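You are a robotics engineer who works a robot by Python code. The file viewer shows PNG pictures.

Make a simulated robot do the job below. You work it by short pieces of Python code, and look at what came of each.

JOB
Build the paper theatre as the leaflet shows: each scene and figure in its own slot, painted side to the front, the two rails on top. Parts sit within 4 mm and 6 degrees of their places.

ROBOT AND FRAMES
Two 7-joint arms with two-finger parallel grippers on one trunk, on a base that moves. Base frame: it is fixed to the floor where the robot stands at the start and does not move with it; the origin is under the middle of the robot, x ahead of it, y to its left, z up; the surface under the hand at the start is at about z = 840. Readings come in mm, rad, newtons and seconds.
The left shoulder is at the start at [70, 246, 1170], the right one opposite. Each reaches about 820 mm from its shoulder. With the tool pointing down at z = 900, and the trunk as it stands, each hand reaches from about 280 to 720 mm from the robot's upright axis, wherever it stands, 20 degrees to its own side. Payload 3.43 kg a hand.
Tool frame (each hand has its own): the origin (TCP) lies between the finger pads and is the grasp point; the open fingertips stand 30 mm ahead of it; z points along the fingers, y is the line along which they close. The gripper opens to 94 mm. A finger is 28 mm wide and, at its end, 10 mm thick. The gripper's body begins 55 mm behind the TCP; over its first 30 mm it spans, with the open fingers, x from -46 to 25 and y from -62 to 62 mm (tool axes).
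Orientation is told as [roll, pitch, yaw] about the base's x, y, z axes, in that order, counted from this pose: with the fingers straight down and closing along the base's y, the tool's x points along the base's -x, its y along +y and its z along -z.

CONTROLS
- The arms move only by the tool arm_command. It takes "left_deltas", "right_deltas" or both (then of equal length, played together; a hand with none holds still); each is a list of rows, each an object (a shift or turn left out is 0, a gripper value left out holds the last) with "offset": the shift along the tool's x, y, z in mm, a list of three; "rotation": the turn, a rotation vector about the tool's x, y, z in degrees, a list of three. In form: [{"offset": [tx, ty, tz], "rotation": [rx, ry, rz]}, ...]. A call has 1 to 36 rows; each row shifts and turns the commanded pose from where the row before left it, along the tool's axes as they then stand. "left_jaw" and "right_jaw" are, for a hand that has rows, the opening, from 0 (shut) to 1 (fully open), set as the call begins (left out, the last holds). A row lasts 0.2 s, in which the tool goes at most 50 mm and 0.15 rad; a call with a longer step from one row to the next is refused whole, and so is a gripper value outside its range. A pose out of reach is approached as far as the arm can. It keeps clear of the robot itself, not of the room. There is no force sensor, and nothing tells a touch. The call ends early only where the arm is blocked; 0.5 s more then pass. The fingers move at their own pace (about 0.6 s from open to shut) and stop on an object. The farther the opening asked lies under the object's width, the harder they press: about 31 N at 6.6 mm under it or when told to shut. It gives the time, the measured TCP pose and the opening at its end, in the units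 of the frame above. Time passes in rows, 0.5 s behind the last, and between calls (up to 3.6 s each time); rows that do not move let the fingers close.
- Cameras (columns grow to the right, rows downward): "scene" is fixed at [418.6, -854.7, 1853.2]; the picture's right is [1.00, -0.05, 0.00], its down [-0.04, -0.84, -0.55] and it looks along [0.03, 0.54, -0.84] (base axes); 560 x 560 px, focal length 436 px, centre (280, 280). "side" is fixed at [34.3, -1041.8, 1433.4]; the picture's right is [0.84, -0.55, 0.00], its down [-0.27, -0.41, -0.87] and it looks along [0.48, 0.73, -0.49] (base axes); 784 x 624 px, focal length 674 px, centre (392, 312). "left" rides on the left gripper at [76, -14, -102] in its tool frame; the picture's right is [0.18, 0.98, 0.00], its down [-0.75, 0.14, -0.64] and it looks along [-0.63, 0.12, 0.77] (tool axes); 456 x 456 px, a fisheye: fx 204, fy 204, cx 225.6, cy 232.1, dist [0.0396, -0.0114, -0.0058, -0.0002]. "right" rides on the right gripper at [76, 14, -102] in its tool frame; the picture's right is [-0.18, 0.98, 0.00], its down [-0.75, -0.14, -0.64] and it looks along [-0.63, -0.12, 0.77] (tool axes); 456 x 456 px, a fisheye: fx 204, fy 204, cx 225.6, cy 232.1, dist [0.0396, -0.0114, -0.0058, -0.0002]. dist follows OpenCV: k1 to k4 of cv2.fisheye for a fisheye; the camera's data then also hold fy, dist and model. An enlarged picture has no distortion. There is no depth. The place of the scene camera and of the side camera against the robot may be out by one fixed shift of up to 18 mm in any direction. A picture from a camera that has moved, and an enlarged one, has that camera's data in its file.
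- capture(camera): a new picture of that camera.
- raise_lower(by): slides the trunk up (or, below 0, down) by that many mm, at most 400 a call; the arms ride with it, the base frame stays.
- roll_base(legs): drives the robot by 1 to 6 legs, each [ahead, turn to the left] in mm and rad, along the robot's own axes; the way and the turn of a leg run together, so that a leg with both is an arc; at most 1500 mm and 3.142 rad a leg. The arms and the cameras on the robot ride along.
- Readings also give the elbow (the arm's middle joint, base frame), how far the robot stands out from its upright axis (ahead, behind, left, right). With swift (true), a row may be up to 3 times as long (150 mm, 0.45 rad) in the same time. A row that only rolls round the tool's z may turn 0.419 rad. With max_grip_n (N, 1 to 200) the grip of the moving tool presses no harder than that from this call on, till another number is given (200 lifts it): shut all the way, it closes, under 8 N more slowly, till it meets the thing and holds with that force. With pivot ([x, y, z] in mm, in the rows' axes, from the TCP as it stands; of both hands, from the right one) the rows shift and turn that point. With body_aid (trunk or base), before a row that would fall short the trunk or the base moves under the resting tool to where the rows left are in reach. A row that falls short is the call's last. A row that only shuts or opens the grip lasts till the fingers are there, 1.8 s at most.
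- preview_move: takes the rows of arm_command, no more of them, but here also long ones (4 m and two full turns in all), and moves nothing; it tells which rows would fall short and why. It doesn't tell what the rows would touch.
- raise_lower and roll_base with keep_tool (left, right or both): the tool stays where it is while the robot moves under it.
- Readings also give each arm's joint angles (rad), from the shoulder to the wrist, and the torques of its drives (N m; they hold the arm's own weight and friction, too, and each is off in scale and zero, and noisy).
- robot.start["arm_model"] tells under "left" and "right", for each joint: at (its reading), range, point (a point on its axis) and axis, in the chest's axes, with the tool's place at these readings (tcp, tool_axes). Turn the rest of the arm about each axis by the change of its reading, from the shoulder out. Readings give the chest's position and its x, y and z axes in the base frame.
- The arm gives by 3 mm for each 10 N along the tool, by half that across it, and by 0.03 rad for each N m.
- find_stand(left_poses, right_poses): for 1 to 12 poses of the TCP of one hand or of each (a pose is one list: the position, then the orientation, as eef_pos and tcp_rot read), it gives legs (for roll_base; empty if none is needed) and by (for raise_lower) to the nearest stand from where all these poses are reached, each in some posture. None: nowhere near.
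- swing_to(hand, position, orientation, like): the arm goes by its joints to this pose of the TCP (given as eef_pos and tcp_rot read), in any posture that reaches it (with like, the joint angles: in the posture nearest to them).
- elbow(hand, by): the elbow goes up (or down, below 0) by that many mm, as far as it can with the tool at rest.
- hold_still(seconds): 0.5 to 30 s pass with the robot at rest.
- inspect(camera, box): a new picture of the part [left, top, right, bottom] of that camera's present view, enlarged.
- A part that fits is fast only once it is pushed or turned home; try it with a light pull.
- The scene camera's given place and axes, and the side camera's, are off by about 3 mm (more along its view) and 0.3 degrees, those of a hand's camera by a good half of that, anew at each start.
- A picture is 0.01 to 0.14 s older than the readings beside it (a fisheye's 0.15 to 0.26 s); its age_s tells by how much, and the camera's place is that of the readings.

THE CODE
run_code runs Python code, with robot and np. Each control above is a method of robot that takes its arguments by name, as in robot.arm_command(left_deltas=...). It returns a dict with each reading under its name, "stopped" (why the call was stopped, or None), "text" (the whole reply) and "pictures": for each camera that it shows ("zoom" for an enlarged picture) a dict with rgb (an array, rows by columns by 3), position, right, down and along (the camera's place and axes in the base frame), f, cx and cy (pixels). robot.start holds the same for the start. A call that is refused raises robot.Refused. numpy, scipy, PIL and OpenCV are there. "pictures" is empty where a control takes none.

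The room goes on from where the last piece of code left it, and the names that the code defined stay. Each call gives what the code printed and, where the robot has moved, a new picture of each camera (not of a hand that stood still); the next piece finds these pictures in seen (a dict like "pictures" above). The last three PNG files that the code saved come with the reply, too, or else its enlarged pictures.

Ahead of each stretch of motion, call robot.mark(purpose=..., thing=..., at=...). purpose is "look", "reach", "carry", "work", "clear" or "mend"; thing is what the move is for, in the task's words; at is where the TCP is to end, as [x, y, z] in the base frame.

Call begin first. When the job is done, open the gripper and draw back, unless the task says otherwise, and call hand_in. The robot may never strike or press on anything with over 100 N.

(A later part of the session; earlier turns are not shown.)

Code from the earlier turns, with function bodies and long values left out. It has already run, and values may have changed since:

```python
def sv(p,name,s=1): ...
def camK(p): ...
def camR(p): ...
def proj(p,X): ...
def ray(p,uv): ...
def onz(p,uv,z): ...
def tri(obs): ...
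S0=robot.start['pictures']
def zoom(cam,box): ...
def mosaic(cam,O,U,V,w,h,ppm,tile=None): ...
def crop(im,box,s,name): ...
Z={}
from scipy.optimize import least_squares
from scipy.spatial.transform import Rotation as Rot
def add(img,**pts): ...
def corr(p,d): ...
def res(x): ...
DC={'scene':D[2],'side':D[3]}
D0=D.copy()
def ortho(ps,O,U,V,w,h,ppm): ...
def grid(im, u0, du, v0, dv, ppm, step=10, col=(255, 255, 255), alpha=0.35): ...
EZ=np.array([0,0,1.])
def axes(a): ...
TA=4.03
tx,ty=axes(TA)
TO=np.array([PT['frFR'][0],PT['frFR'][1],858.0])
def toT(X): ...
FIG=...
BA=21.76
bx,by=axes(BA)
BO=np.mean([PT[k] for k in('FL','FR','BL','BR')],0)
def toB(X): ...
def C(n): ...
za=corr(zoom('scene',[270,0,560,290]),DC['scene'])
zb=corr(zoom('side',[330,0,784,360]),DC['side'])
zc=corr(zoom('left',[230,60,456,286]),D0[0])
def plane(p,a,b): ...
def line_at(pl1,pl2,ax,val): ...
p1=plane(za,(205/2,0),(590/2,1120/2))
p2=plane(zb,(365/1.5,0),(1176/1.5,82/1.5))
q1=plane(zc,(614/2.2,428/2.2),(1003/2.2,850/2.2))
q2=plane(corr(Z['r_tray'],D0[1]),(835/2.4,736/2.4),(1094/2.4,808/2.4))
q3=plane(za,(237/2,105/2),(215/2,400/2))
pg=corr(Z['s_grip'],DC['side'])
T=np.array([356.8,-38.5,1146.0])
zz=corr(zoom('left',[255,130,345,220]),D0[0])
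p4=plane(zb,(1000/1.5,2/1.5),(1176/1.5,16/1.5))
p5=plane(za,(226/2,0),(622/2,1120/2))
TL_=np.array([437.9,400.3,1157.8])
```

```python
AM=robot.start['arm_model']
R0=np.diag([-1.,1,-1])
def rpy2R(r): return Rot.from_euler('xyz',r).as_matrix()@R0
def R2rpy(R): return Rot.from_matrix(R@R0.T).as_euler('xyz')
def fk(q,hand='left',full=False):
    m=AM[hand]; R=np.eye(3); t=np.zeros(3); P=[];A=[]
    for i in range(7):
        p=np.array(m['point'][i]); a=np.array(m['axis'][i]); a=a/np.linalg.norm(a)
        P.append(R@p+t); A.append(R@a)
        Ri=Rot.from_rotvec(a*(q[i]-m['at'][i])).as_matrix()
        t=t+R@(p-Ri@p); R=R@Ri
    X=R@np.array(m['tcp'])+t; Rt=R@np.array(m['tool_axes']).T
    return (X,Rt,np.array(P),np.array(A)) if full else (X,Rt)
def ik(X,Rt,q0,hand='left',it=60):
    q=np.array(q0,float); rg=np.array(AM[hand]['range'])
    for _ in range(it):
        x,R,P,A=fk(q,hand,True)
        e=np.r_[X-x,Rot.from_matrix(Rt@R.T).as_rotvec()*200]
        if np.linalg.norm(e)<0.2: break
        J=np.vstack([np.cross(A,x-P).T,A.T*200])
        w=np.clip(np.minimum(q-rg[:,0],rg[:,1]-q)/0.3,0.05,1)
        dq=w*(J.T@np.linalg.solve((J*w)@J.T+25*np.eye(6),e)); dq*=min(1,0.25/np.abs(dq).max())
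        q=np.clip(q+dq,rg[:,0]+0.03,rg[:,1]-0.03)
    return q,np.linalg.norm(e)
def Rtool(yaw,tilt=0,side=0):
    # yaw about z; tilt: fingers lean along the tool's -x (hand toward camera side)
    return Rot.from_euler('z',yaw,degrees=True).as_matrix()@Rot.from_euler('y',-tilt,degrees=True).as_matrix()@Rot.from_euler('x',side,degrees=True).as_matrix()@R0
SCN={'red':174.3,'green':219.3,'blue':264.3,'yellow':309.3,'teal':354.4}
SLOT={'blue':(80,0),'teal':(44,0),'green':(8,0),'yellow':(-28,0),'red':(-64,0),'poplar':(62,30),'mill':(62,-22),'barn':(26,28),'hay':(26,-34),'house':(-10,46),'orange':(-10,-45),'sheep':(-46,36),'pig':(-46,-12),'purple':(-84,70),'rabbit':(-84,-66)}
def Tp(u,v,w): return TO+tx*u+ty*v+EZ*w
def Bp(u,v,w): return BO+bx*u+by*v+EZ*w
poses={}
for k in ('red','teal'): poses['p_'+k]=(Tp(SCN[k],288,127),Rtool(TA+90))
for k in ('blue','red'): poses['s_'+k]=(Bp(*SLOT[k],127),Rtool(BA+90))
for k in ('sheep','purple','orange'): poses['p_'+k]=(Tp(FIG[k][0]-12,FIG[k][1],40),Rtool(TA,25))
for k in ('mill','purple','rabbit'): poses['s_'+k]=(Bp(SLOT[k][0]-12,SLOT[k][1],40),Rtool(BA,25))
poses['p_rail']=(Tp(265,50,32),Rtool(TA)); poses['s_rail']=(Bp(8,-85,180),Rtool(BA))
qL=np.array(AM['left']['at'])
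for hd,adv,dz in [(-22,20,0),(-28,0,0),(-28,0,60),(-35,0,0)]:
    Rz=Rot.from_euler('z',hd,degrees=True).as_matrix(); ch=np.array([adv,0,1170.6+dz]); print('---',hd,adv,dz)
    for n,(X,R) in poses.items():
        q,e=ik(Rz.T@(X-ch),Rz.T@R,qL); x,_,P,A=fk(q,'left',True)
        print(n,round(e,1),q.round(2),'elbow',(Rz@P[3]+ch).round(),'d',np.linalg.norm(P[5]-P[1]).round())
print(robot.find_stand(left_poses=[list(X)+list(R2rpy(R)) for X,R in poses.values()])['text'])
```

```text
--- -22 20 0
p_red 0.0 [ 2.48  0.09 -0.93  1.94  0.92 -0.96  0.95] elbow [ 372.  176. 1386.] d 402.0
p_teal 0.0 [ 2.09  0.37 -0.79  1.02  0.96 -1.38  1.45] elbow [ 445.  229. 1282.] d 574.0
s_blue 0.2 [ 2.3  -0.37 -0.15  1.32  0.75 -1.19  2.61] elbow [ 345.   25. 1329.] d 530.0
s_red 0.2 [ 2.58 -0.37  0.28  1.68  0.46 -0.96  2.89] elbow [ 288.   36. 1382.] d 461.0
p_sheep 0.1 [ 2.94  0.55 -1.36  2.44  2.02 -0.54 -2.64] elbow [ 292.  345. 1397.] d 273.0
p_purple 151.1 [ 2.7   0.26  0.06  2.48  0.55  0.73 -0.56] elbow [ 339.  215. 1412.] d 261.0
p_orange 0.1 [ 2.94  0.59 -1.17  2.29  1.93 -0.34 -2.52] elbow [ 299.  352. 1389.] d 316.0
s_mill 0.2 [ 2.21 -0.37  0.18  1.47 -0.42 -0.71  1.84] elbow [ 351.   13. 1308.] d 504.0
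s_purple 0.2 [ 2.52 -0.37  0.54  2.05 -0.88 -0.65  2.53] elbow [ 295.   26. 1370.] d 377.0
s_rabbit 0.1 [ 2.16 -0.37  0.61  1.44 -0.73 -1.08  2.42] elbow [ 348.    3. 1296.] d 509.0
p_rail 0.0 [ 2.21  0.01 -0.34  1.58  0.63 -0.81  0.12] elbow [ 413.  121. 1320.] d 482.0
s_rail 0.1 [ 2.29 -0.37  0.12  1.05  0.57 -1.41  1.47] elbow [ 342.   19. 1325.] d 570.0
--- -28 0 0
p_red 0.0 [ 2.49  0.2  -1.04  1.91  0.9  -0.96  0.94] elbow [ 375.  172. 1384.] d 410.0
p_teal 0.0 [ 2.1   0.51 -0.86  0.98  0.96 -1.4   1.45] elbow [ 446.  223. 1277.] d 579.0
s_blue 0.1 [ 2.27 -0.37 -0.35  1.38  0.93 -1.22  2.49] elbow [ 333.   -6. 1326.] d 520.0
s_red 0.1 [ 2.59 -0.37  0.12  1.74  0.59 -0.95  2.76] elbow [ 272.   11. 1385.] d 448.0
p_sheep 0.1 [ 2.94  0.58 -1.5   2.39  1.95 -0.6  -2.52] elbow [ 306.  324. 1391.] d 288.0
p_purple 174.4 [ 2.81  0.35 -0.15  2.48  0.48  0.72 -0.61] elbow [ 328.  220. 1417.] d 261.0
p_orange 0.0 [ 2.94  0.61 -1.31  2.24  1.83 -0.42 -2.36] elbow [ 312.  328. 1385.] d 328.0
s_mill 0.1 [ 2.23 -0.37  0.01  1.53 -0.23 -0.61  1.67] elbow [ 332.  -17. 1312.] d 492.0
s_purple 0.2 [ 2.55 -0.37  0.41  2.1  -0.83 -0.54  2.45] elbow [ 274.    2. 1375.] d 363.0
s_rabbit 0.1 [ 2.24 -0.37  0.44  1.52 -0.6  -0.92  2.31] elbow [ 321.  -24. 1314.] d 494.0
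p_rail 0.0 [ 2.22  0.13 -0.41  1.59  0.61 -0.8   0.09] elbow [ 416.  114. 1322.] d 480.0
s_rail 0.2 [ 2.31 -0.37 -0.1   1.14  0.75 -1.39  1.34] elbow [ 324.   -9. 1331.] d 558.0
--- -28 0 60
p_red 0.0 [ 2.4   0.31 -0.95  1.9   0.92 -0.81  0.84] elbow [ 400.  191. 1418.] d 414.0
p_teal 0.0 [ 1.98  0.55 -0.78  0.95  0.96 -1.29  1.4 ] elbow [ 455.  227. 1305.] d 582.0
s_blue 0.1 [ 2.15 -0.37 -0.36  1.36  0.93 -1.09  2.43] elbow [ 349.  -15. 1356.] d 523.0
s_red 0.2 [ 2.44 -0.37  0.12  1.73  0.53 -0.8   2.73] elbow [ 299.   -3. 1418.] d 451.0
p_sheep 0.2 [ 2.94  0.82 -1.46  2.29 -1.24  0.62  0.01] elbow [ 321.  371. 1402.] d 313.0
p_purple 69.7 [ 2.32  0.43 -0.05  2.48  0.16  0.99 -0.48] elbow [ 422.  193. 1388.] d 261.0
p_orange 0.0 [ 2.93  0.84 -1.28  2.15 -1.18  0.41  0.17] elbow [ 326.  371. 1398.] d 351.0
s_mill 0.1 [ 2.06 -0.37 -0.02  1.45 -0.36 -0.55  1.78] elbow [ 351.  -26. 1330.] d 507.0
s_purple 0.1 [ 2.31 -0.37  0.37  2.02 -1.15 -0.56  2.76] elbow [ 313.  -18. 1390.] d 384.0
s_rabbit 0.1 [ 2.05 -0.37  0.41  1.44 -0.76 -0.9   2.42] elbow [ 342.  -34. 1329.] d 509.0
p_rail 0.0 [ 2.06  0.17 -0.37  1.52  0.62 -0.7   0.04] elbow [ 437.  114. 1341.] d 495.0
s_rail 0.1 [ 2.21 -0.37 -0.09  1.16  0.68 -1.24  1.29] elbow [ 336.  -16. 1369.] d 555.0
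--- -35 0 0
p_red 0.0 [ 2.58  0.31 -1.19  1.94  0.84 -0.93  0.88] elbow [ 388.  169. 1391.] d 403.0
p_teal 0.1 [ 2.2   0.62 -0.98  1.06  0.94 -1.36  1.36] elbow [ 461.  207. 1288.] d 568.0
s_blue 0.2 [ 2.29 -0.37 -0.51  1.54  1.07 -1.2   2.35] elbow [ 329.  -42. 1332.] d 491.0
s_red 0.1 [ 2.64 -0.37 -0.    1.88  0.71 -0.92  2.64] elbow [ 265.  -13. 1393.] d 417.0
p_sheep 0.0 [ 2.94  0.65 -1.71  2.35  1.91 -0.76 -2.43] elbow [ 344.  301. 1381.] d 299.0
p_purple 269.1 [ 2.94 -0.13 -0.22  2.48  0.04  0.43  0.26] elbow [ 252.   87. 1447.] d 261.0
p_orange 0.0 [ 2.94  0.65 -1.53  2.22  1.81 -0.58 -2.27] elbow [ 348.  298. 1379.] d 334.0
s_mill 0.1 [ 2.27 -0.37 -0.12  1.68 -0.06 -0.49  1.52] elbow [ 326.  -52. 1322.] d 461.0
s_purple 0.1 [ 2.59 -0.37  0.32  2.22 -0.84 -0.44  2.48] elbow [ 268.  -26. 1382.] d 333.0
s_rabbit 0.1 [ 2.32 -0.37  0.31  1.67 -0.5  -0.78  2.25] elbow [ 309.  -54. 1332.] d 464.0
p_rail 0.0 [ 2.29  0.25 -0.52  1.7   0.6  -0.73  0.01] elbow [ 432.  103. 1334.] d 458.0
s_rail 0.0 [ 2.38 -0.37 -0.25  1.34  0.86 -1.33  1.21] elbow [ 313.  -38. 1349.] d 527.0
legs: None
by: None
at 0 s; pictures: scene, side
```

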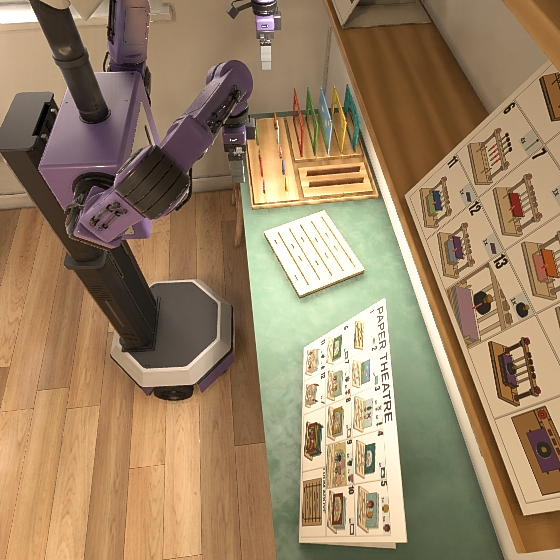

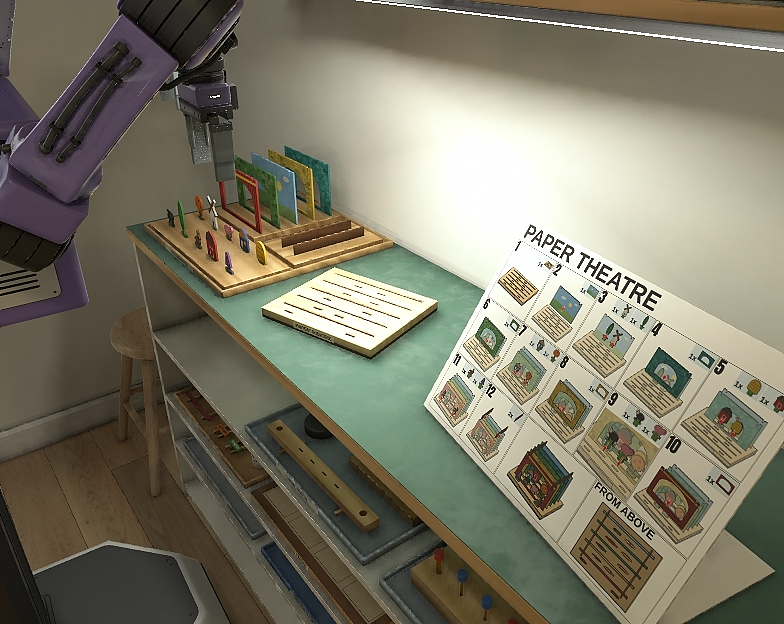

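```python
def ik_sw(X,Rt,q0,sw,it=80):
    """IK with a given elbow swivel (0 = elbow up, + = outward/left)"""
    q=np.array(q0,float); rg=np.array(AM['left']['range'])
    def f(q):
        x,R,P,A=fk(q,'left',True); n=P[5]-P[1]; n/=np.linalg.norm(n); up=EZ-n*n[2]; up/=np.linalg.norm(up); lf=np.cross(up,n)
        e=P[3]-P[1]; s=np.arctan2(e@lf,e@up)
        return np.r_[x-X,Rot.from_matrix(R@Rt.T).as_rotvec()*200,(s-np.radians(sw))*100]
    r=least_squares(f,np.clip(q,rg[:,0]+.031,rg[:,1]-.031),bounds=(rg[:,0]+.03,rg[:,1]-.03),max_nfev=it)
    return r.x,np.linalg.norm(r.fun)
def figpose(P,yaw,wc,tilt=20,uc=10):
    # P: the figure's foot centre on the surface; far fingertip corner at uc behind the figure's plane, wc high
    R=Rtool(yaw,tilt); ax,ay=axes(yaw)
    return P+ax*uc+EZ*wc-R@np.array([-14,0,30.]),R
WC={'poplar':42,'mill':58,'barn':28,'hay':16,'house':18,'orange':28,'sheep':16,'pig':16,'rabbit':14,'purple':14}
poses={}
for k in ('blue','green','red'): poses['p_'+k]=(Tp(SCN[k],288,127),Rtool(TA-90)); poses['s_'+k]=(Bp(*SLOT[k],127),Rtool(BA-90))
for k in WC: poses['p_'+k]=figpose(Tp(*FIG[k],0),TA,WC[k]); poses['s_'+k]=figpose(Bp(*SLOT[k],0),BA,WC[k])
poses['p_rail']=(Tp(265,50,32),Rtool(TA,15)); poses['s_rail']=(Bp(8,-85,170),Rtool(BA,15))
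hd,ch=-29,np.array([-100,0,1230.]); Rz=Rot.from_euler('z',hd,degrees=True).as_matrix()
print('shoulder',toT(ch+Rz@[70,246,0]))
for n,(X,R) in poses.items():
    o=[]
    for sw in (20,45,70):
        q,e=ik_sw(Rz.T@(X-ch),Rz.T@R,[2.3,0.3,-0.8,1.7,0.8,-1.,0.],sw)
        o.append(str(q.round(1)).replace('  ',' ') if e<1 else 'x')
    print(n,int(np.linalg.norm(X-R[:,2]*190-ch-Rz@[70,246,0])),o)
```

```text
shoulder [-297.34948393  125.26821488  372.        ]
p_blue 587 ['[ 2.2 0.9 -0.2 0.9 -0. -1.3 -1.3]', '[ 2.2 1.1 0.2 0.9 -0.5 -1.4 -1.1]', '[ 1.9 1.3 0.9 0.9 -0.8 -1.6 -1. ]']
s_blue 606 ['[ 1.8 0.2 0.3 0.7 0. -1.4 -0.2]', '[ 1.8 0.3 0.7 0.7 -0.4 -1.5 -0.1]', '[ 1.6 0.4 1.2 0.7 -0.8 -1.6 0.1]']
p_green 544 ['[ 2.5 0.9 -0.4 1.2 -0.1 -1.1 -1.3]', '[ 2.6 1.2 -0.2 1.2 -0.6 -1.3 -1.1]', '[ 2.7 1.4 0.1 1.2 -0.9 -1.5 -0.9]']
s_green 560 ['[ 2.  0.2 0.3 1.1 -0.1 -1.2 -0.1]', '[ 1.9 0.4 0.7 1.1 -0.5 -1.3 0.1]', '[ 1.7 0.5 1.2 1.1 -0.8 -1.6 0.3]']
p_red 501 ['[ 2.7 0.9 -0.6 1.5 -0.2 -1. -1.3]', 'x', 'x']
s_red 521 ['[ 2.2 0.1 0.4 1.4 -0.2 -1.  0. ]', '[ 2.  0.4 0.7 1.4 -0.6 -1.2 0.3]', '[ 1.7 0.5 1.1 1.4 -0.9 -1.5 0.5]']
p_poplar 321 ['x', 'x', 'x']
s_poplar 534 ['[ 2.  0.2 0.3 1.3 -0.8 -0.8 1.8]', '[ 1.9 0.4 0.7 1.3 -1.1 -1.1 2. ]', '[ 1.6 0.6 1.1 1.3 -1.4 -1.4 2.1]']
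p_mill 374 ['x', 'x', 'x']
s_mill 572 ['[ 1.9 0.1 0.3 1. -0.6 -1.  1.7]', '[ 1.8 0.3 0.7 1. -1. -1.2 1.9]', '[ 1.6 0.4 1.2 1. -1.3 -1.4 2. ]']
p_barn 290 ['[ 2.6 0.7 -0.4 2.4 0.4 0.5 -0.9]', 'x', 'x']
s_barn 519 ['[ 2.  0.1 0.3 1.4 -0.9 -0.8 1.9]', '[ 1.9 0.4 0.7 1.4 -1.2 -1.1 2.1]', '[ 1.6 0.6 1.1 1.4 -1.4 -1.4 2.2]']
p_hay 366 ['[ 2.4 0.6 -0.1 2.1 0.9 0.4 -1.2]', '[ 2.4 1.  0.1 2.1 0.9 0.8 -1.6]', '[ 2.1 1.4 0.5 2.1 0.7 1.2 -1.9]']
s_hay 574 ['[ 1.8 0.  0.3 1. -0.7 -0.9 1.8]', '[ 1.7 0.2 0.7 1. -1.1 -1.2 2. ]', '[ 1.5 0.3 1.2 1. -1.4 -1.4 2.1]']
p_house 357 ['[ 2.5 0.7 -0.3 2.1 0.8 0.4 -1.2]', '[ 2.8 1.1 -0.4 2.1 0.9 0.7 -1.8]', 'x']
s_house 490 ['[ 2.  0.1 0.3 1.5 1.8 0.8 -1.4]', '[ 1.9 0.4 0.6 1.5 1.3 1.1 -1.5]', '[ 1.6 0.6 1.1 1.5 0.8 1.4 -1.6]']
p_orange 419 ['x', 'x', 'x']
s_orange 564 ['[ 1.9 -0.  0.4 1.1 -0.7 -1.  1.9]', '[ 1.7 0.2 0.7 1.1 -1. -1.2 2.1]', '[ 1.5 0.3 1.2 1.1 -1.3 -1.5 2.2]']
p_sheep 372 ['x', 'x', 'x']
s_sheep 482 ['[ 2.1 0.1 0.3 1.6 1.7 0.8 -1.3]', '[ 1.9 0.3 0.7 1.6 1.3 1.1 -1.4]', '[ 1.6 0.6 1.1 1.6 0.8 1.5 -1.5]']
p_pig 366 ['[ 2.7 0.8 -0.6 2.1 0.8 0.3 -1.4]', 'x', 'x']
s_pig 524 ['[ 2. -0.  0.4 1.4 -0.8 -0.9 2.1]', '[ 1.8 0.2 0.7 1.4 1.3 1.2 -1.5]', '[ 1.6 0.4 1.1 1.4 0.9 1.5 -1.6]']
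p_rabbit 307 ['[ 2.8 0.8 -0.8 2.3 0.3 0.4 -1. ]', 'x', 'x']
s_rabbit 560 ['[ 1.9 -0.2 0.4 1.1 -0.7 -1.  2.1]', '[ 1.7 0.  0.8 1.1 1.4 1.2 -1.6]', '[ 1.5 0.2 1.1 1.1 0.9 1.5 -1.7]']
p_purple 307 ['[ 2.4 0.5 -0.1 2.3 0.6 0.6 -0.8]', '[ 2.5 1. -0.  2.3 0.6 0.9 -1.3]', '[ 2.4 1.4 0.1 2.3 0.5 1.2 -1.8]']
s_purple 439 ['[ 2.1 0.1 0.4 1.8 1.6 0.7 -1.1]', '[ 2.  0.4 0.6 1.8 1.2 1.1 -1.2]', '[ 1.7 0.6 1.  1.8 0.8 1.5 -1.4]']
p_rail 541 ['[ 2.  0.6 0.1 1.2 -0.6 -0.6 0.8]', '[ 1.9 0.9 0.5 1.2 -1. -0.8 1. ]', '[ 1.5 1.1 1.2 1.2 -1.4 -1.1 1.2]']
s_rail 603 ['[ 1.9 -0.  0.4 0.7 -0.3 -1.3 1.7]', '[ 1.8 0.1 0.8 0.7 -0.7 -1.5 1.8]', '[ 1.7 0.2 1.2 0.7 -1. -1.7 1.9]']
at 0 s; pictures: none, as the robot has not moved
```

```python
def scan(hd,ch,keys,sws=(-50,-30,-10,10,30,50)):
    Rz=Rot.from_euler('z',hd,degrees=True).as_matrix(); print('heading',hd,'shoulder',toT(ch+Rz@[70,246,0]).round())
    for n in keys:
        X,R=poses[n]; o=[]
        for sw in sws:
            best=None
            for q0 in ([2.3,0.3,-0.8,1.7,0.8,-1.,0.],[2.3,0.3,-0.8,1.7,-1.5,-.5,1.5]):
                q,e=ik_sw(Rz.T@(X-ch),Rz.T@R,q0,sw,40)
                if e<1: best=q;break
            o.append('%4.1f/%4.1f/%3.1f'%(best[0],best[1],abs(best[5])) if best is not None else '      x      ')
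        print('%9s'%n,int(np.linalg.norm(X-R[:,2]*190-ch-Rz@[70,246,0])),' | '.join(o))
ks=['p_blue','p_red','p_poplar','p_mill','p_barn','p_house','p_orange','p_sheep','p_pig','p_rabbit','p_purple','s_rabbit','s_hay']
scan(-29,np.array([-100,0,1230.]),ks)
scan(-18,np.array([-58,-50,1230.]),ks)
```

```text
heading -29 shoulder [-297.  125.  372.]
   p_blue 587  1.8/ 0.5/1.4 |  2.0/ 0.6/1.3 |  2.1/ 0.7/1.3 |  2.2/ 0.9/1.3 |  2.2/ 1.0/1.3 |  2.2/ 1.2/1.4
    p_red 501  2.0/ 0.3/1.2 |  2.2/ 0.4/1.0 |  2.4/ 0.6/0.9 |  2.6/ 0.8/0.9 |  2.8/ 1.0/1.0 |       x      
 p_poplar 321  2.0/ 0.1/1.0 |  2.3/ 0.3/0.7 |  2.6/ 0.5/0.4 |  2.9/ 0.7/0.2 |       x       |       x      
   p_mill 374  2.0/ 0.1/1.0 |  2.3/ 0.3/0.7 |  2.5/ 0.5/0.3 |  2.8/ 0.7/0.0 |       x       |       x      
   p_barn 290  2.0/-0.4/0.9 |  2.2/-0.1/0.6 |  2.4/ 0.2/0.4 |  2.6/ 0.5/0.4 |  2.8/ 0.8/0.6 |       x      
  p_house 357  2.0/-0.3/0.8 |  2.2/-0.0/0.5 |  2.3/ 0.3/0.2 |  2.5/ 0.6/0.2 |  2.6/ 0.9/0.5 |  2.8/ 1.2/0.8
 p_orange 419  1.9/ 0.4/1.0 |  2.2/ 0.6/0.7 |  2.5/ 0.7/0.4 |  2.9/ 0.9/0.1 |       x       |       x      
  p_sheep 372  2.0/ 0.4/1.1 |  2.3/ 0.6/0.7 |  2.6/ 0.8/0.4 |       x       |       x       |       x      
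    p_pig 366  1.9/-0.0/0.9 |  2.2/ 0.2/0.6 |  2.4/ 0.4/0.3 |  2.6/ 0.7/0.2 |  2.9/ 1.0/0.4 |       x      
 p_rabbit 307  2.0/-0.1/1.0 |  2.2/ 0.2/0.7 |  2.4/ 0.5/0.5 |  2.7/ 0.7/0.4 |       x       |       x      
 p_purple 307       x       |  2.2/-0.3/0.5 |  2.3/ 0.0/0.4 |  2.4/ 0.4/0.5 |  2.4/ 0.7/0.7 |  2.5/ 1.0/1.0
 s_rabbit 560       x       |       x       |       x       |  1.9/-0.3/0.9 |  1.8/-0.1/1.1 |  1.7/ 0.1/1.3
    s_hay 574       x       |       x       |  1.8/-0.3/0.8 |  1.8/-0.1/0.9 |  1.8/ 0.1/1.0 |  1.7/ 0.2/1.2
heading -18 shoulder [-295.  106.  372.]
   p_blue 590  1.8/ 0.3/1.5 |  1.9/ 0.4/1.3 |  2.0/ 0.6/1.3 |  2.1/ 0.7/1.3 |  2.1/ 0.9/1.3 |  2.0/ 1.0/1.5
    p_red 505  2.0/ 0.1/1.3 |  2.2/ 0.3/1.1 |  2.3/ 0.5/0.9 |  2.5/ 0.7/0.9 |  2.6/ 0.9/1.1 |  2.7/ 1.1/1.3
 p_poplar 328  2.0/ 0.0/1.0 |  2.3/ 0.2/0.7 |  2.5/ 0.5/0.4 |  2.8/ 0.7/0.1 |       x       |       x      
   p_mill 379  2.0/ 0.0/1.0 |  2.3/ 0.2/0.7 |  2.5/ 0.4/0.3 |  2.7/ 0.7/0.1 |       x       |       x      
   p_barn 289       x       |  2.2/-0.2/0.6 |  2.4/ 0.1/0.4 |  2.5/ 0.5/0.4 |  2.6/ 0.8/0.6 |  2.9/ 1.1/0.8
  p_house 355       x       |  2.2/-0.1/0.5 |  2.3/ 0.2/0.3 |  2.4/ 0.5/0.2 |  2.5/ 0.8/0.5 |  2.6/ 1.1/0.8
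 p_orange 427  1.9/ 0.3/1.0 |  2.2/ 0.4/0.7 |  2.4/ 0.6/0.4 |  2.7/ 0.8/0.2 |       x       |       x      
  p_sheep 382  1.9/ 0.3/1.1 |  2.2/ 0.5/0.8 |  2.5/ 0.7/0.4 |  2.9/ 0.9/0.1 |       x       |       x      
    p_pig 368  1.9/-0.2/0.9 |  2.1/ 0.1/0.6 |  2.3/ 0.3/0.3 |  2.5/ 0.6/0.2 |  2.7/ 0.9/0.4 |       x      
 p_rabbit 310  2.0/-0.2/1.0 |  2.2/ 0.1/0.7 |  2.4/ 0.4/0.5 |  2.6/ 0.7/0.3 |  2.9/ 0.9/0.5 |       x      
 p_purple 300       x       |  2.2/-0.4/0.5 |  2.3/-0.0/0.4 |  2.4/ 0.3/0.5 |  2.4/ 0.6/0.7 |  2.3/ 1.0/0.9
 s_rabbit 543       x       |       x       |       x       |       x       |  1.9/-0.2/1.0 |  1.7/-0.1/1.3
    s_hay 559       x       |       x       |       x       |  1.9/-0.2/0.8 |  1.8/-0.0/1.0 |  1.7/ 0.1/1.2
at 0 s; pictures: none, as the robot has not moved
```

```python
from scipy.spatial.transform import Slerp
def rows_between(pl,nd=4):
    out=[]
    for (X0,Ra),(X1,Rb) in zip(pl[:-1],pl[1:]):
        out.append({'offset':[float(v) for v in Ra.T@(X1-X0)],'rotation':[float(v) for v in np.degrees(Rot.from_matrix(Ra.T@Rb).as_rotvec())]})
    return out
def rd(r,h='left'): return np.array(r[h+'_eef_pos'],float),rpy2R(r[h+'_tcp_rot'])
cur=rd(robot.start)
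def up(p,dz): return (p[0]+EZ*dz,p[1])
r=robot.preview_move(left_deltas=rows_between([cur,up(poses['p_poplar'],80),poses['p_poplar'],up(poses['p_mill'],80),poses['p_mill'],up(poses['p_house'],80),poses['p_house'],up(poses['p_barn'],80),poses['p_barn']]))
print(r['text']); print({k:v for k,v in r.items() if k not in('text','pictures')})
r=robot.preview_move(left_deltas=rows_between([cur,up(poses['p_blue'],30),poses['p_blue'],up(poses['s_blue'],50),poses['s_blue']]))
print(r['text'])
```

```text
left hand would fall short: row 5 (row 5: the arm would meet the robot's body; short by 16.0 mm and 0.0 rad; another posture of the arm reaches the last pose; with body_aid the robot looks for a place from which the rows are in reach)
{'stopped': None, 'left hand would fall short': "row 5 (row 5: the arm would meet the robot's body; short by 16.0 mm and 0.0 rad; another posture of the arm reaches the last pose; with body_aid the robot looks for a place from which the rows are in reach)"}
left hand would fall short: row 3, 4 (row 3: joint 2 at its end (1 is at the shoulder); short by 47.0 mm and 0.035 rad; no clear posture reaches the last pose from here; it does with the base 100.0 mm ahead and 0.0 to the left; it does with the tool turned by [-0.209, -0.489, 0.0] rad about the base axes; with body_aid the robot looks for a place from which the rows are in reach)
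at 0 s; pictures: scene, side
```

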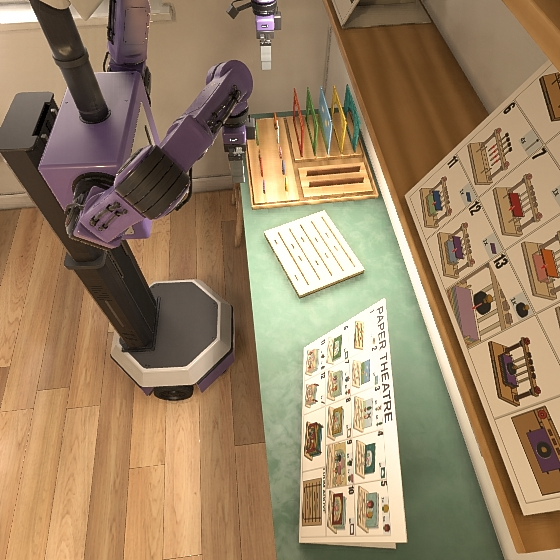

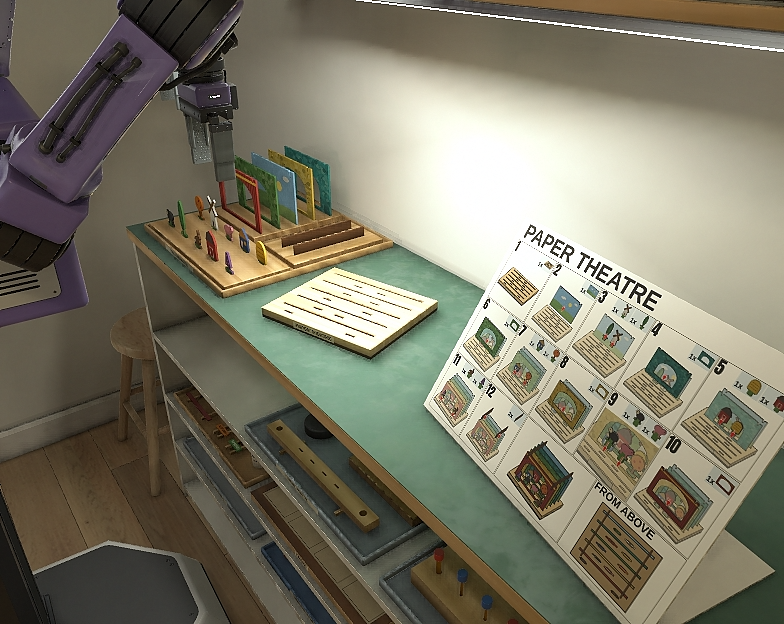

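```python
robot.mark(purpose='reach',thing='blue back scene',at=[438,400,1158])
r=robot.roll_base(legs=[[-88,0],[0,-0.46]],keep_tool='left')
print(r['text'])
```

```text
clock: 6.7
left_eef_pos: [439.0, 401.0, 1157.8]
left_tcp_rot: [-0.004, -0.001, -0.001]
left_finger_gap: 94.2
left_joint angles: [2.974, 0.155, -1.019, 1.737, 0.473, -1.407, -0.192]
left_joint torques: [6.11, -8.55, -0.59, -8.24, 0.12, -0.06, -0.12]
left_elbow: [170.2, 223.0, 1445.0]
right_eef_pos: [212.6, -192.5, 1145.5]
right_tcp_rot: [0.001, 0.003, -0.465]
right_finger_gap: 94.2
right_joint angles: [2.468, 0.473, 1.215, 1.99, 1.838, 1.669, -2.346]
right_joint torques: [11.02, 1.48, 5.52, -4.7, 0.07, 0.05, 0.03]
right_elbow: [-23.7, -427.2, 1374.7]
trunk travel left (down, up): [-750.0, 90.0]
robot x, y, heading: [-94.2, -0.8, -0.459]
stands out: [417.0, 272.0, 656.0, 421.0]
chest position: [-88.8, 0.3, 1169.9]
chest axes: [[0.8956, -0.4449, 0.0], [0.4449, 0.8956, -0.0002], [0.0001, 0.0002, 1.0]]
at 7 s; pictures: scene, right, side
```

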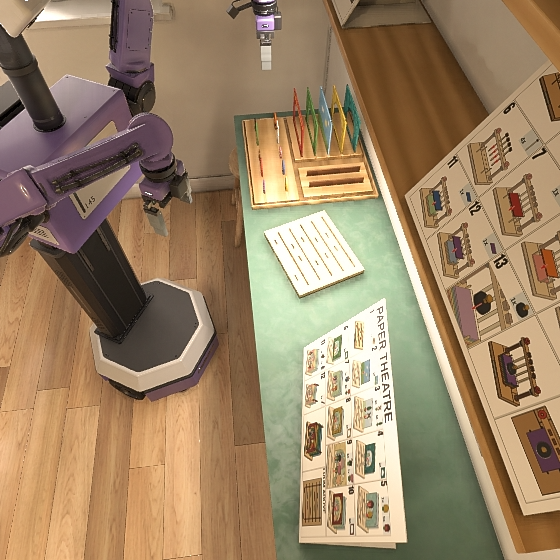

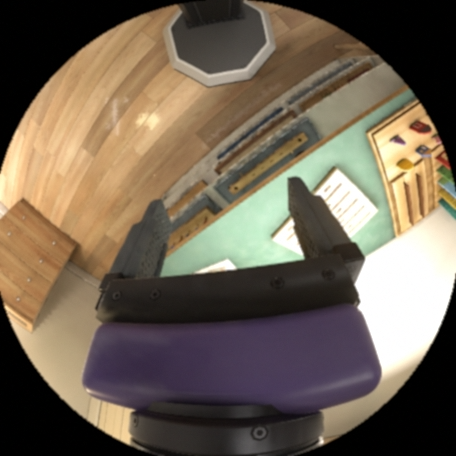

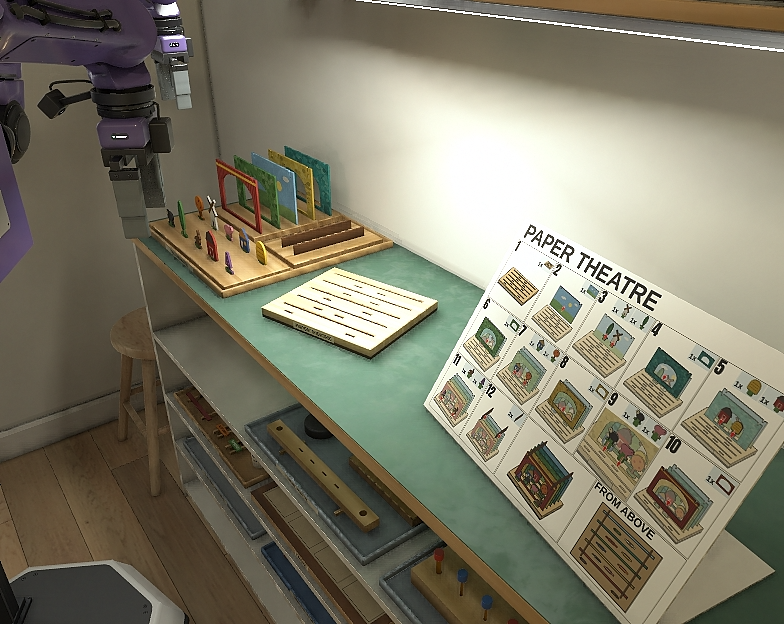

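```python
last=r
def dense(wps,blend=25):
    """polyline with rounded corners; wps: (X,R[,blend[,vmax]])"""
    n=len(wps); X=[np.array(w[0],float) for w in wps]; sl=Slerp(np.arange(n),Rot.from_matrix([w[1] for w in wps]))
    L=[max(np.linalg.norm(X[i+1]-X[i]),Rot.from_matrix(wps[i][1].T@wps[i+1][1]).magnitude()*100,1e-3) for i in range(n-1)]
    def at(t):
        i=min(int(t),n-2); return X[i]+(X[i+1]-X[i])*(t-i)
    P=[];T=[]; t0=0
    for i in range(1,n):
        b=(wps[i][2] if len(wps[i])>2 and wps[i][2] is not None else blend) if i<n-1 else 0
        a1=min(b/L[i-1],0.5 if i>1 else 0.9); a2=min(b/L[i],0.5 if i<n-2 else 0.9) if i<n-1 else 0
        for t in np.linspace(t0,i-a1,60): P.append(at(t)); T.append(t)
        if i<n-1 and b>0:
            A,B,Cc=at(i-a1),X[i],at(i+a2)
            for s in np.linspace(0,1,40):
                P.append((1-s)**2*A+2*s*(1-s)*B+s*s*Cc); T.append((1-s)**2*(i-a1)+2*s*(1-s)*i+s*s*(i+a2))
        t0=i+a2
    return np.array(P),np.clip(np.array(T),0,n-1),sl
def traj(wps,vmax=38,acc=12,blend=25,vend=3):
    P,T,sl=dense(wps,blend); Rr=sl(T)
    dp=np.linalg.norm(np.diff(P,axis=0),axis=1); da=(Rr[:-1].inv()*Rr[1:]).magnitude()
    ds=np.maximum(dp,da*vmax/0.135); keep=np.r_[True,ds>1e-6]; P=P[keep]; T=T[keep]; ds=ds[ds>1e-6]
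    v=np.array([ (wps[min(int(np.ceil(t-1e-9)),len(wps)-1)][3] if len(wps[min(int(np.ceil(t-1e-9)),len(wps)-1)])>3 else vmax) for t in T],float)
    d=np.diff(P,axis=0); nd=np.linalg.norm(d,axis=1); d=d/np.maximum(nd,1e-9)[:,None]
    k=np.linalg.norm(np.diff(d,axis=0),axis=1)/np.maximum((ds[1:]+ds[:-1])/2,1e-6)
    v[1:-1]=np.minimum(v[1:-1],np.maximum(np.sqrt(acc/np.maximum(k,1e-9)),4))
    v[0]=min(v[0],4); v[-1]=min(v[-1],vend)
    for i in range(1,len(v)): v[i]=min(v[i],np.sqrt(v[i-1]**2+2*acc*ds[i-1]))
    for i in range(len(v)-2,-1,-1): v[i]=min(v[i],np.sqrt(v[i+1]**2+2*acc*ds[i]))
    t=np.r_[0,np.cumsum(2*ds/(v[1:]+v[:-1]))]; N=max(int(np.ceil(t[-1])),1); tt=np.linspace(0,t[-1],N+1)
    Pn=np.stack([np.interp(tt,t,P[:,j]) for j in range(3)],1); Rn=sl(np.interp(tt,t,T)).as_matrix()
    return [(Pn[i],Rn[i]) for i in range(N+1)]
CMD=[np.array([438.6,400.8,1157.8]),rpy2R([-0.002,0,0])]
LOG=[]
def report(r):
    X,R=rd(r); e=X-CMD[0]; a=np.degrees(Rot.from_matrix(R@CMD[1].T).as_rotvec())
    LOG.append((CMD[0].copy(),CMD[1].copy(),X,R,np.array(r['left_joint angles'])))
    print('t',r['clock'],'stopped',r['stopped'],'| pos',X.round(1),'read-cmd',e.round(1),a.round(2),'gap',r['left_finger_gap'],'\n q',r['left_joint angles'],'tau',r['left_joint torques'],'elbow',r['left_elbow'],'chest z',r['chest position'][2])
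def prev(wps,**kw):
    pl=traj([tuple(CMD)]+list(wps),**kw)
    if len(pl)>37: pl=[pl[int(round(i))] for i in np.linspace(0,len(pl)-1,37)]
    return robot.preview_move(left_deltas=rows_between(pl))['text']
def go(wps,jaw=None,grip=None,check=True,**kw):
    global last
    pl=traj([tuple(CMD)]+list(wps),**kw); rows=rows_between(pl)
    assert len(rows)<=36,len(rows)
    if check:
        t=robot.preview_move(left_deltas=rows)['text']
        if 'fall short' in t and 'row' in t.split('fall short')[1][:12]: print('NOT MOVED:',t); raise RuntimeError('preview')
    a={}
    if jaw is not None: a['left_jaw']=jaw/94.2
    if grip is not None: a['max_grip_n']=grip
    r=robot.arm_command(left_deltas=rows,**a); CMD[0],CMD[1]=pl[-1][0].copy(),pl[-1][1].copy(); last=r
    print(len(rows),'rows',end=' '); report(r)
    if r['stopped']: print(r['text']); raise RuntimeError('stopped')
    return r
def jaw(mm,grip=None):
    global last
    a={} if grip is None else {'max_grip_n':grip}
    r=robot.arm_command(left_deltas=[{'offset':[0,0,0]}],left_jaw=mm/94.2,**a); last=r; report(r); return r
def pv(pl): 
    return robot.preview_move(left_deltas=rows_between([tuple(CMD)]+list(pl)))['text']
for tilt in (0,10):
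    Rp,Rs=Rtool(TA-90,tilt),Rtool(BA-90,tilt)
    seq=[(Tp(264.3,288,170),Rp),(Tp(264.3,288,127),Rp),(Tp(264.3,288,170),Rp),(Tp(264.3,70,170),Rp),(Bp(80,0,160),Rs),(Bp(80,0,127),Rs),(Bp(80,0,170),Rs)]
    print(tilt,pv(seq))
seq+=[up(poses['p_poplar'],90),poses['p_poplar'],up(poses['p_poplar'],90),up(poses['s_poplar'],90),poses['s_poplar'],up(poses['s_poplar'],90),up(poses['p_mill'],90),poses['p_mill'],up(poses['p_mill'],90),up(poses['s_mill'],90),poses['s_mill']]
print(pv(seq))
```

```text
0 every row is in reach
10 every row is in reach
left hand would fall short: row 11, 17 (row 11: the arm would meet the robot's body; short by 298.0 mm and 0.209 rad; another posture of the arm reaches the last pose; with body_aid the robot looks for a place from which the rows are in reach)
at 7 s; pictures: scene, side
```

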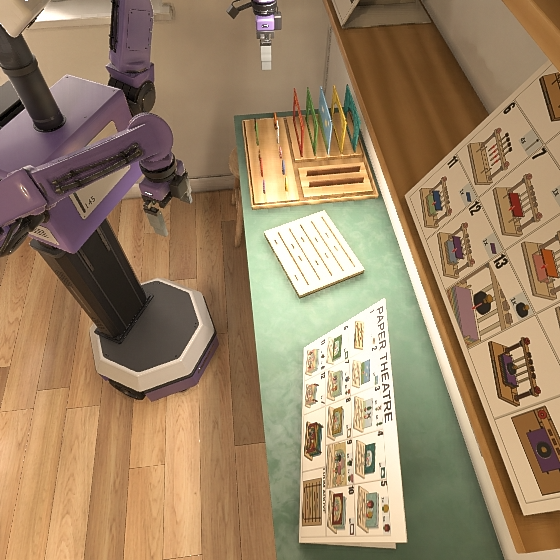

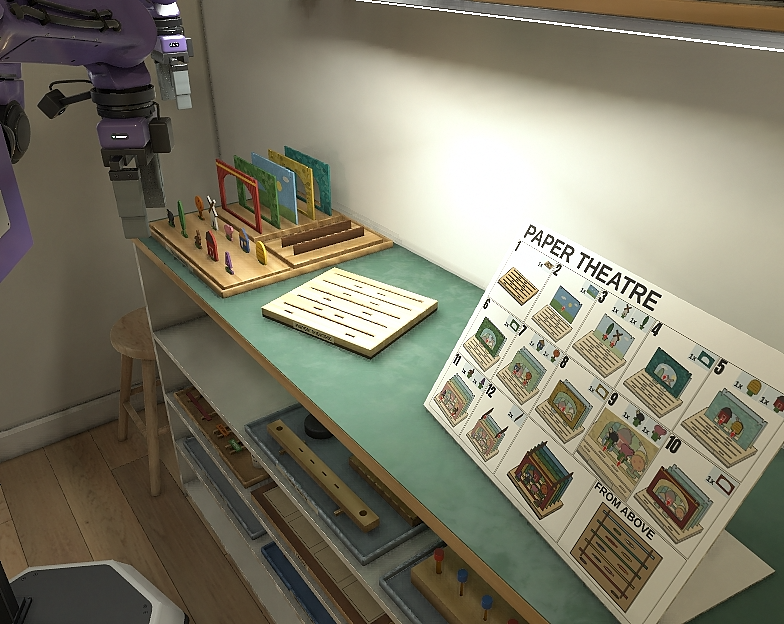

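```python
RC=rd(last,'right'); HD=-0.461; Rzh=Rot.from_euler('z',HD).as_matrix(); AX=np.array([-88.8,0.3,0])
def rob(x,y,z): return AX+Rzh@np.array([x,y,z],float)
def pv2(pl,park):
    L=rows_between([tuple(CMD)]+list(pl)); Rr=rows_between([RC,park])+[{'offset':[0,0,0]}]*(len(L)-1)
    return robot.preview_move(left_deltas=L,right_deltas=Rr)['text']
park=(rob(300,-380,1000),RC[1])
print(pv2(seq,park))
def cyc(k,h=90,mid=None):
    a,b=poses['p_'+k],poses['s_'+k]
    return [up(a,h),a,up(a,h)]+([] if mid is None else [mid])+[up(b,h),b,up(b,h)]
for k in WC: print(k,pv2(seq[:7]+cyc(k),park))
```

```text
left hand would fall short: row 11, 17 (row 11: the arm would meet the robot's body; short by 298.0 mm and 0.209 rad; another posture of the arm reaches the last pose; with body_aid the robot looks for a place from which the rows are in reach)
right hand would fall short: row 1, 2, 3, 4, 5, 6, 7, 8, 9, 10, 11, 12, 13, 14, 15, 16, 17, 18 (row 1: joint 3, 4, 7 at its end (1 is at the shoulder); short by 21.0 mm and 0.017 rad; another posture of the arm reaches the last pose; with body_aid the robot looks for a place from which the rows are in reach)
poplar left hand would fall short: row 11 (row 11: the arm would meet the robot's body; short by 298.0 mm and 0.209 rad; another posture of the arm reaches the last pose; with body_aid the robot looks for a place from which the rows are in reach)
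right hand would fall short: row 1, 2, 3, 4, 5, 6, 7, 8, 9, 10, 11, 12, 13 (row 1: joint 3, 4, 7 at its end (1 is at the shoulder); short by 21.0 mm and 0.017 rad; another posture of the arm reaches the last pose; with body_aid the robot looks for a place from which the rows are in reach)
mill left hand would fall short: row 11 (row 11: the arm would meet the robot's body; short by 197.0 mm and 0.122 rad; another posture of the arm reaches the last pose; with body_aid the robot looks for a place from which the rows are in reach)
right hand would fall short: row 1, 2, 3, 4, 5, 6, 7, 8, 9, 10, 11, 12, 13 (row 1: joint 3, 4, 7 at its end (1 is at the shoulder); short by 21.0 mm and 0.017 rad; another posture of the arm reaches the last pose; with body_aid the robot looks for a place from which the rows are in reach)
barn left hand would fall short: row 8, 10, 11 (row 8: joint 1, 4 at its end (1 is at the shoulder); short by 4.0 mm and 0.017 rad; another posture of the arm reaches the last pose; with body_aid the robot looks for a place from which the rows are in reach)
right hand would fall short: row 1, 2, 3, 4, 5, 6, 7, 8, 9, 10, 11, 12, 13 (row 1: joint 3, 4, 7 at its end (1 is at the shoulder); short by 21.0 mm and 0.017 rad; another posture of the arm reaches the last pose; with body_aid the robot looks for a place from which the rows are in reach)
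hay left hand would fall short: row 11 (row 11: the arm would meet the robot's body; short by 225.0 mm and 0.244 rad; another posture of the arm reaches the last pose; with body_aid the robot looks for a place from which the rows are in reach)
right hand would fall short: row 1, 2, 3, 4, 5, 6, 7, 8, 9, 10, 11, 12, 13 (row 1: joint 3, 4, 7 at its end (1 is at the shoulder); short by 21.0 mm and 0.017 rad; another posture of the arm reaches the last pose; with body_aid the robot looks for a place from which the rows are in reach)
house right hand would fall short: row 1, 2, 3, 4, 5, 6, 7, 8, 9, 10, 11, 12, 13 (row 1: joint 3, 4, 7 at its end (1 is at the shoulder); short by 21.0 mm and 0.017 rad; another posture of the arm reaches the last pose; with body_aid the robot looks for a place from which the rows are in reach)
orange left hand would fall short: row 11 (row 11: the arm would meet the robot's body; short by 278.0 mm and 0.14 rad; another posture of the arm reaches the last pose; with body_aid the robot looks for a place from which the rows are in reach)
right hand would fall short: row 1, 2, 3, 4, 5, 6, 7, 8, 9, 10, 11, 12, 13 (row 1: joint 3, 4, 7 at its end (1 is at the shoulder); short by 21.0 mm and 0.017 rad; another posture of the arm reaches the last pose; with body_aid the robot looks for a place from which the rows are in reach)
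sheep left hand would fall short: row 11 (row 11: the arm would meet the robot's body; short by 293.0 mm and 0.175 rad; another posture of the arm reaches the last pose; with body_aid the robot looks for a place from which the rows are in reach)
right hand would fall short: row 1, 2, 3, 4, 5, 6, 7, 8, 9, 10, 11, 12, 13 (row 1: joint 3, 4, 7 at its end (1 is at the shoulder); short by 21.0 mm and 0.017 rad; another posture of the arm reaches the last pose; with body_aid the robot looks for a place from which the rows are in reach)
pig left hand would fall short: row 11 (row 11: the arm would meet the robot's body; short by 240.0 mm and 0.175 rad; another posture of the arm reaches the last pose; with body_aid the robot looks for a place from which the rows are in reach)
right hand would fall short: row 1, 2, 3, 4, 5, 6, 7, 8, 9, 10, 11, 12, 13 (row 1: joint 3, 4, 7 at its end (1 is at the shoulder); short by 21.0 mm and 0.017 rad; another posture of the arm reaches the last pose; with body_aid the robot looks for a place from which the rows are in reach)
rabbit left hand would fall short: row 11 (row 11: the arm would meet the robot's body; short by 383.0 mm and 0.227 rad; another posture of the arm reaches the last pose; with body_aid the robot looks for a place from which the rows are in reach)
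right hand would fall short: row 1, 2, 3, 4, 5, 6, 7, 8, 9, 10, 11, 12, 13 (row 1: joint 3, 4, 7 at its end (1 is at the shoulder); short by 21.0 mm and 0.017 rad; another posture of the arm reaches the last pose; with body_aid the robot looks for a place from which the rows are in reach)
purple left hand would fall short: row 11 (row 11: the arm would meet the robot's body; short by 175.0 mm and 0.244 rad; another posture of the arm reaches the last pose; with body_aid the robot looks for a place from which the rows are in reach)
right hand would fall short: row 1, 2, 3, 4, 5, 6, 7, 8, 9, 10, 11, 12, 13 (row 1: joint 3, 4, 7 at its end (1 is at the shoulder); short by 21.0 mm and 0.017 rad; another posture of the arm reaches the last pose; with body_aid the robot looks for a place from which the rows are in reach)
at 7 s; pictures: scene, side
```

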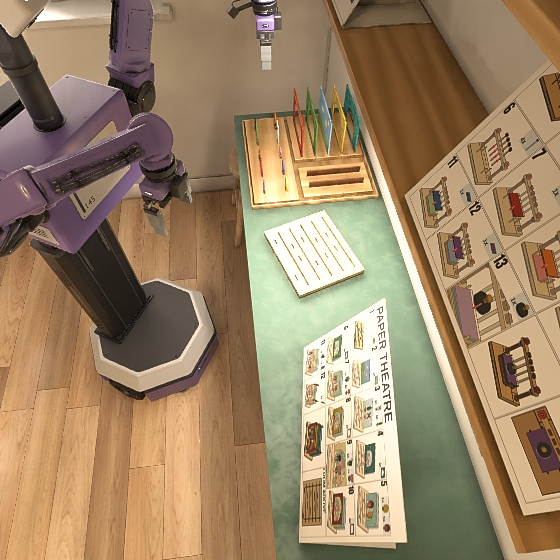

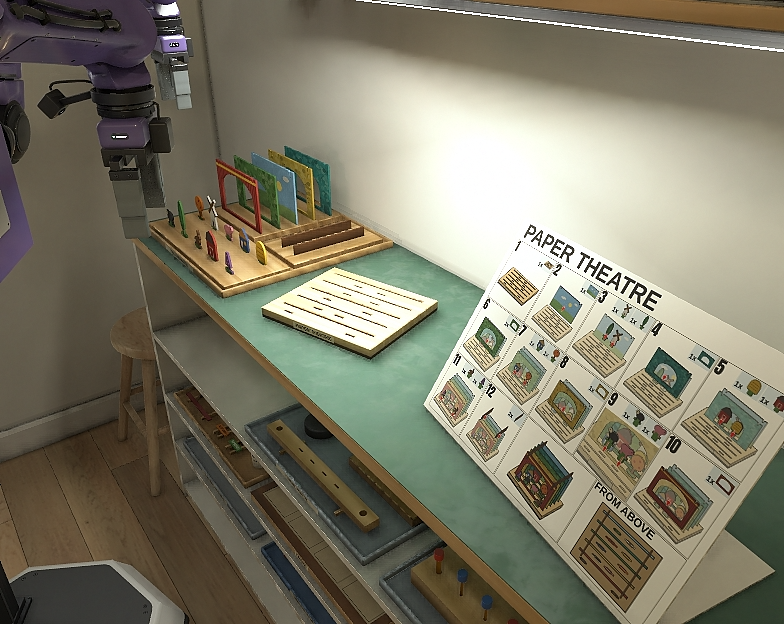

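```python
print(pv2(seq[:7],(np.array([520,-60,1050.]),RC[1])))
print('---')
a,b=poses['p_poplar'],poses['s_poplar']
for mid in [(Tp(100,100,150),Rtool(10,0)),(Tp(100,100,100),Rtool(10,20)),(Tp(60,100,150),Rtool(10,0))]:
    print(pv(seq[:7]+cyc('poplar',mid=mid)))
print('---')
print(pv(seq[:7]+[up(b,90),b]))
print(pv(seq[:7]+[up(poses['s_rabbit'],90),poses['s_rabbit']]))
```

```text
right hand would fall short: row 1, 2, 3, 4, 5, 6, 7 (row 1: the arm would meet the robot's body; short by 94.0 mm and 0.0 rad; no clear posture reaches the last pose from here; it does with the base 200.0 mm ahead and 0.0 to the left; with body_aid the robot looks for a place from which the rows are in reach)
---
every row is in reach
left hand would fall short: row 12 (row 12: the arm would meet the robot's body; short by 243.0 mm and 0.175 rad; another posture of the arm reaches the last pose; with body_aid the robot looks for a place from which the rows are in reach)
every row is in reach
---
every row is in reach
left hand would fall short: row 8 (row 8: the arm would meet the robot's body; short by 99.0 mm and 0.803 rad; another posture of the arm reaches the last pose; with body_aid the robot looks for a place from which the rows are in reach)
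at 7 s; pictures: scene, side
```

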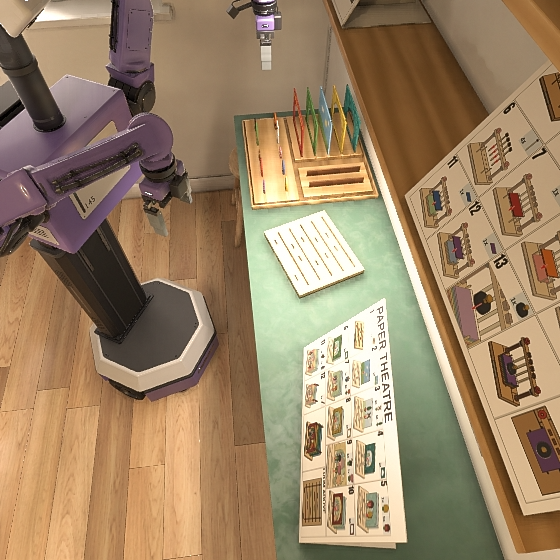

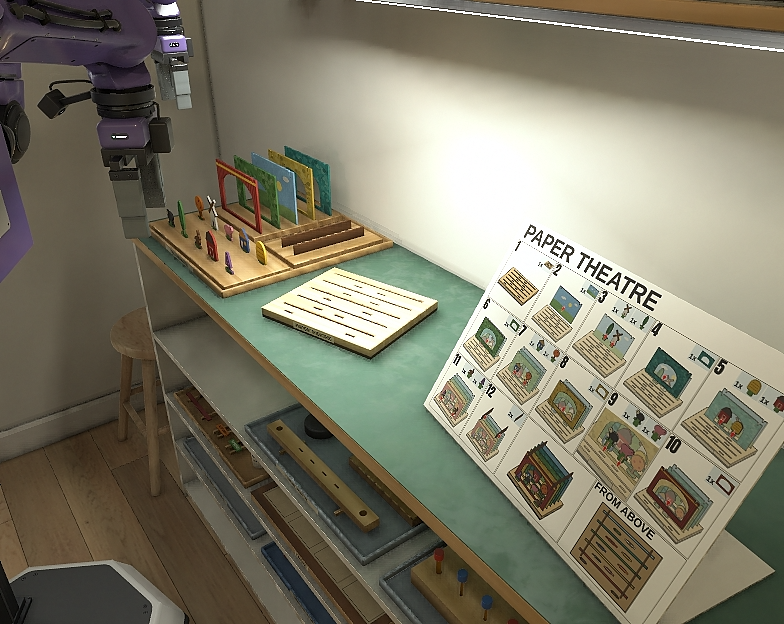

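```python
Rp,Rs=Rtool(TA-90,8),Rtool(BA-90,8)
def scene_tcp(P,R,depth=24):   # P: middle of the top edge
    return P-R[:,2]*(30-depth)
gp=scene_tcp(Tp(264.3,288,122.2),Rp); print(gp)
wl=[(np.array([480,395,1060.]),Rtool(-40,4),50),(gp+EZ*45,Rp)]
pl=traj([tuple(CMD)]+wl); print(len(pl)); 
for p in pl: print(p[0].round(),end=' ')
for pk in [(rob(280,-400,1145),Rtool(-26.5-35)),(rob(280,-400,1145),Rtool(-26.5))]:
    pr=traj([RC,pk]); print(len(pr),robot.preview_move(right_deltas=rows_between(pr))['text'])
```

```text
[629.25201134 383.85420587 986.14160841]
15
[ 439.  401. 1158.] [ 441.  401. 1153.] [ 445.  400. 1142.] [ 452.  399. 1126.] [ 460.  398. 1108.] [ 469.  397. 1090.] [ 481.  395. 1074.] [ 497.  394. 1062.] [ 516.  392. 1054.] [ 540.  391. 1048.] [ 564.  389. 1044.] [ 589.  387. 1039.] [ 610.  385. 1035.] [ 623.  384. 1032.] [ 629.  384. 1031.] 14 every row is in reach
14 right hand would fall short: row 9, 10, 11, 12, 13 (row 9: joint 1, 7 at its end (1 is at the shoulder); short by 31.0 mm and 0.0 rad; another posture of the arm reaches the last pose; with body_aid the robot looks for a place from which the rows are in reach)
at 7 s; pictures: scene, side
```

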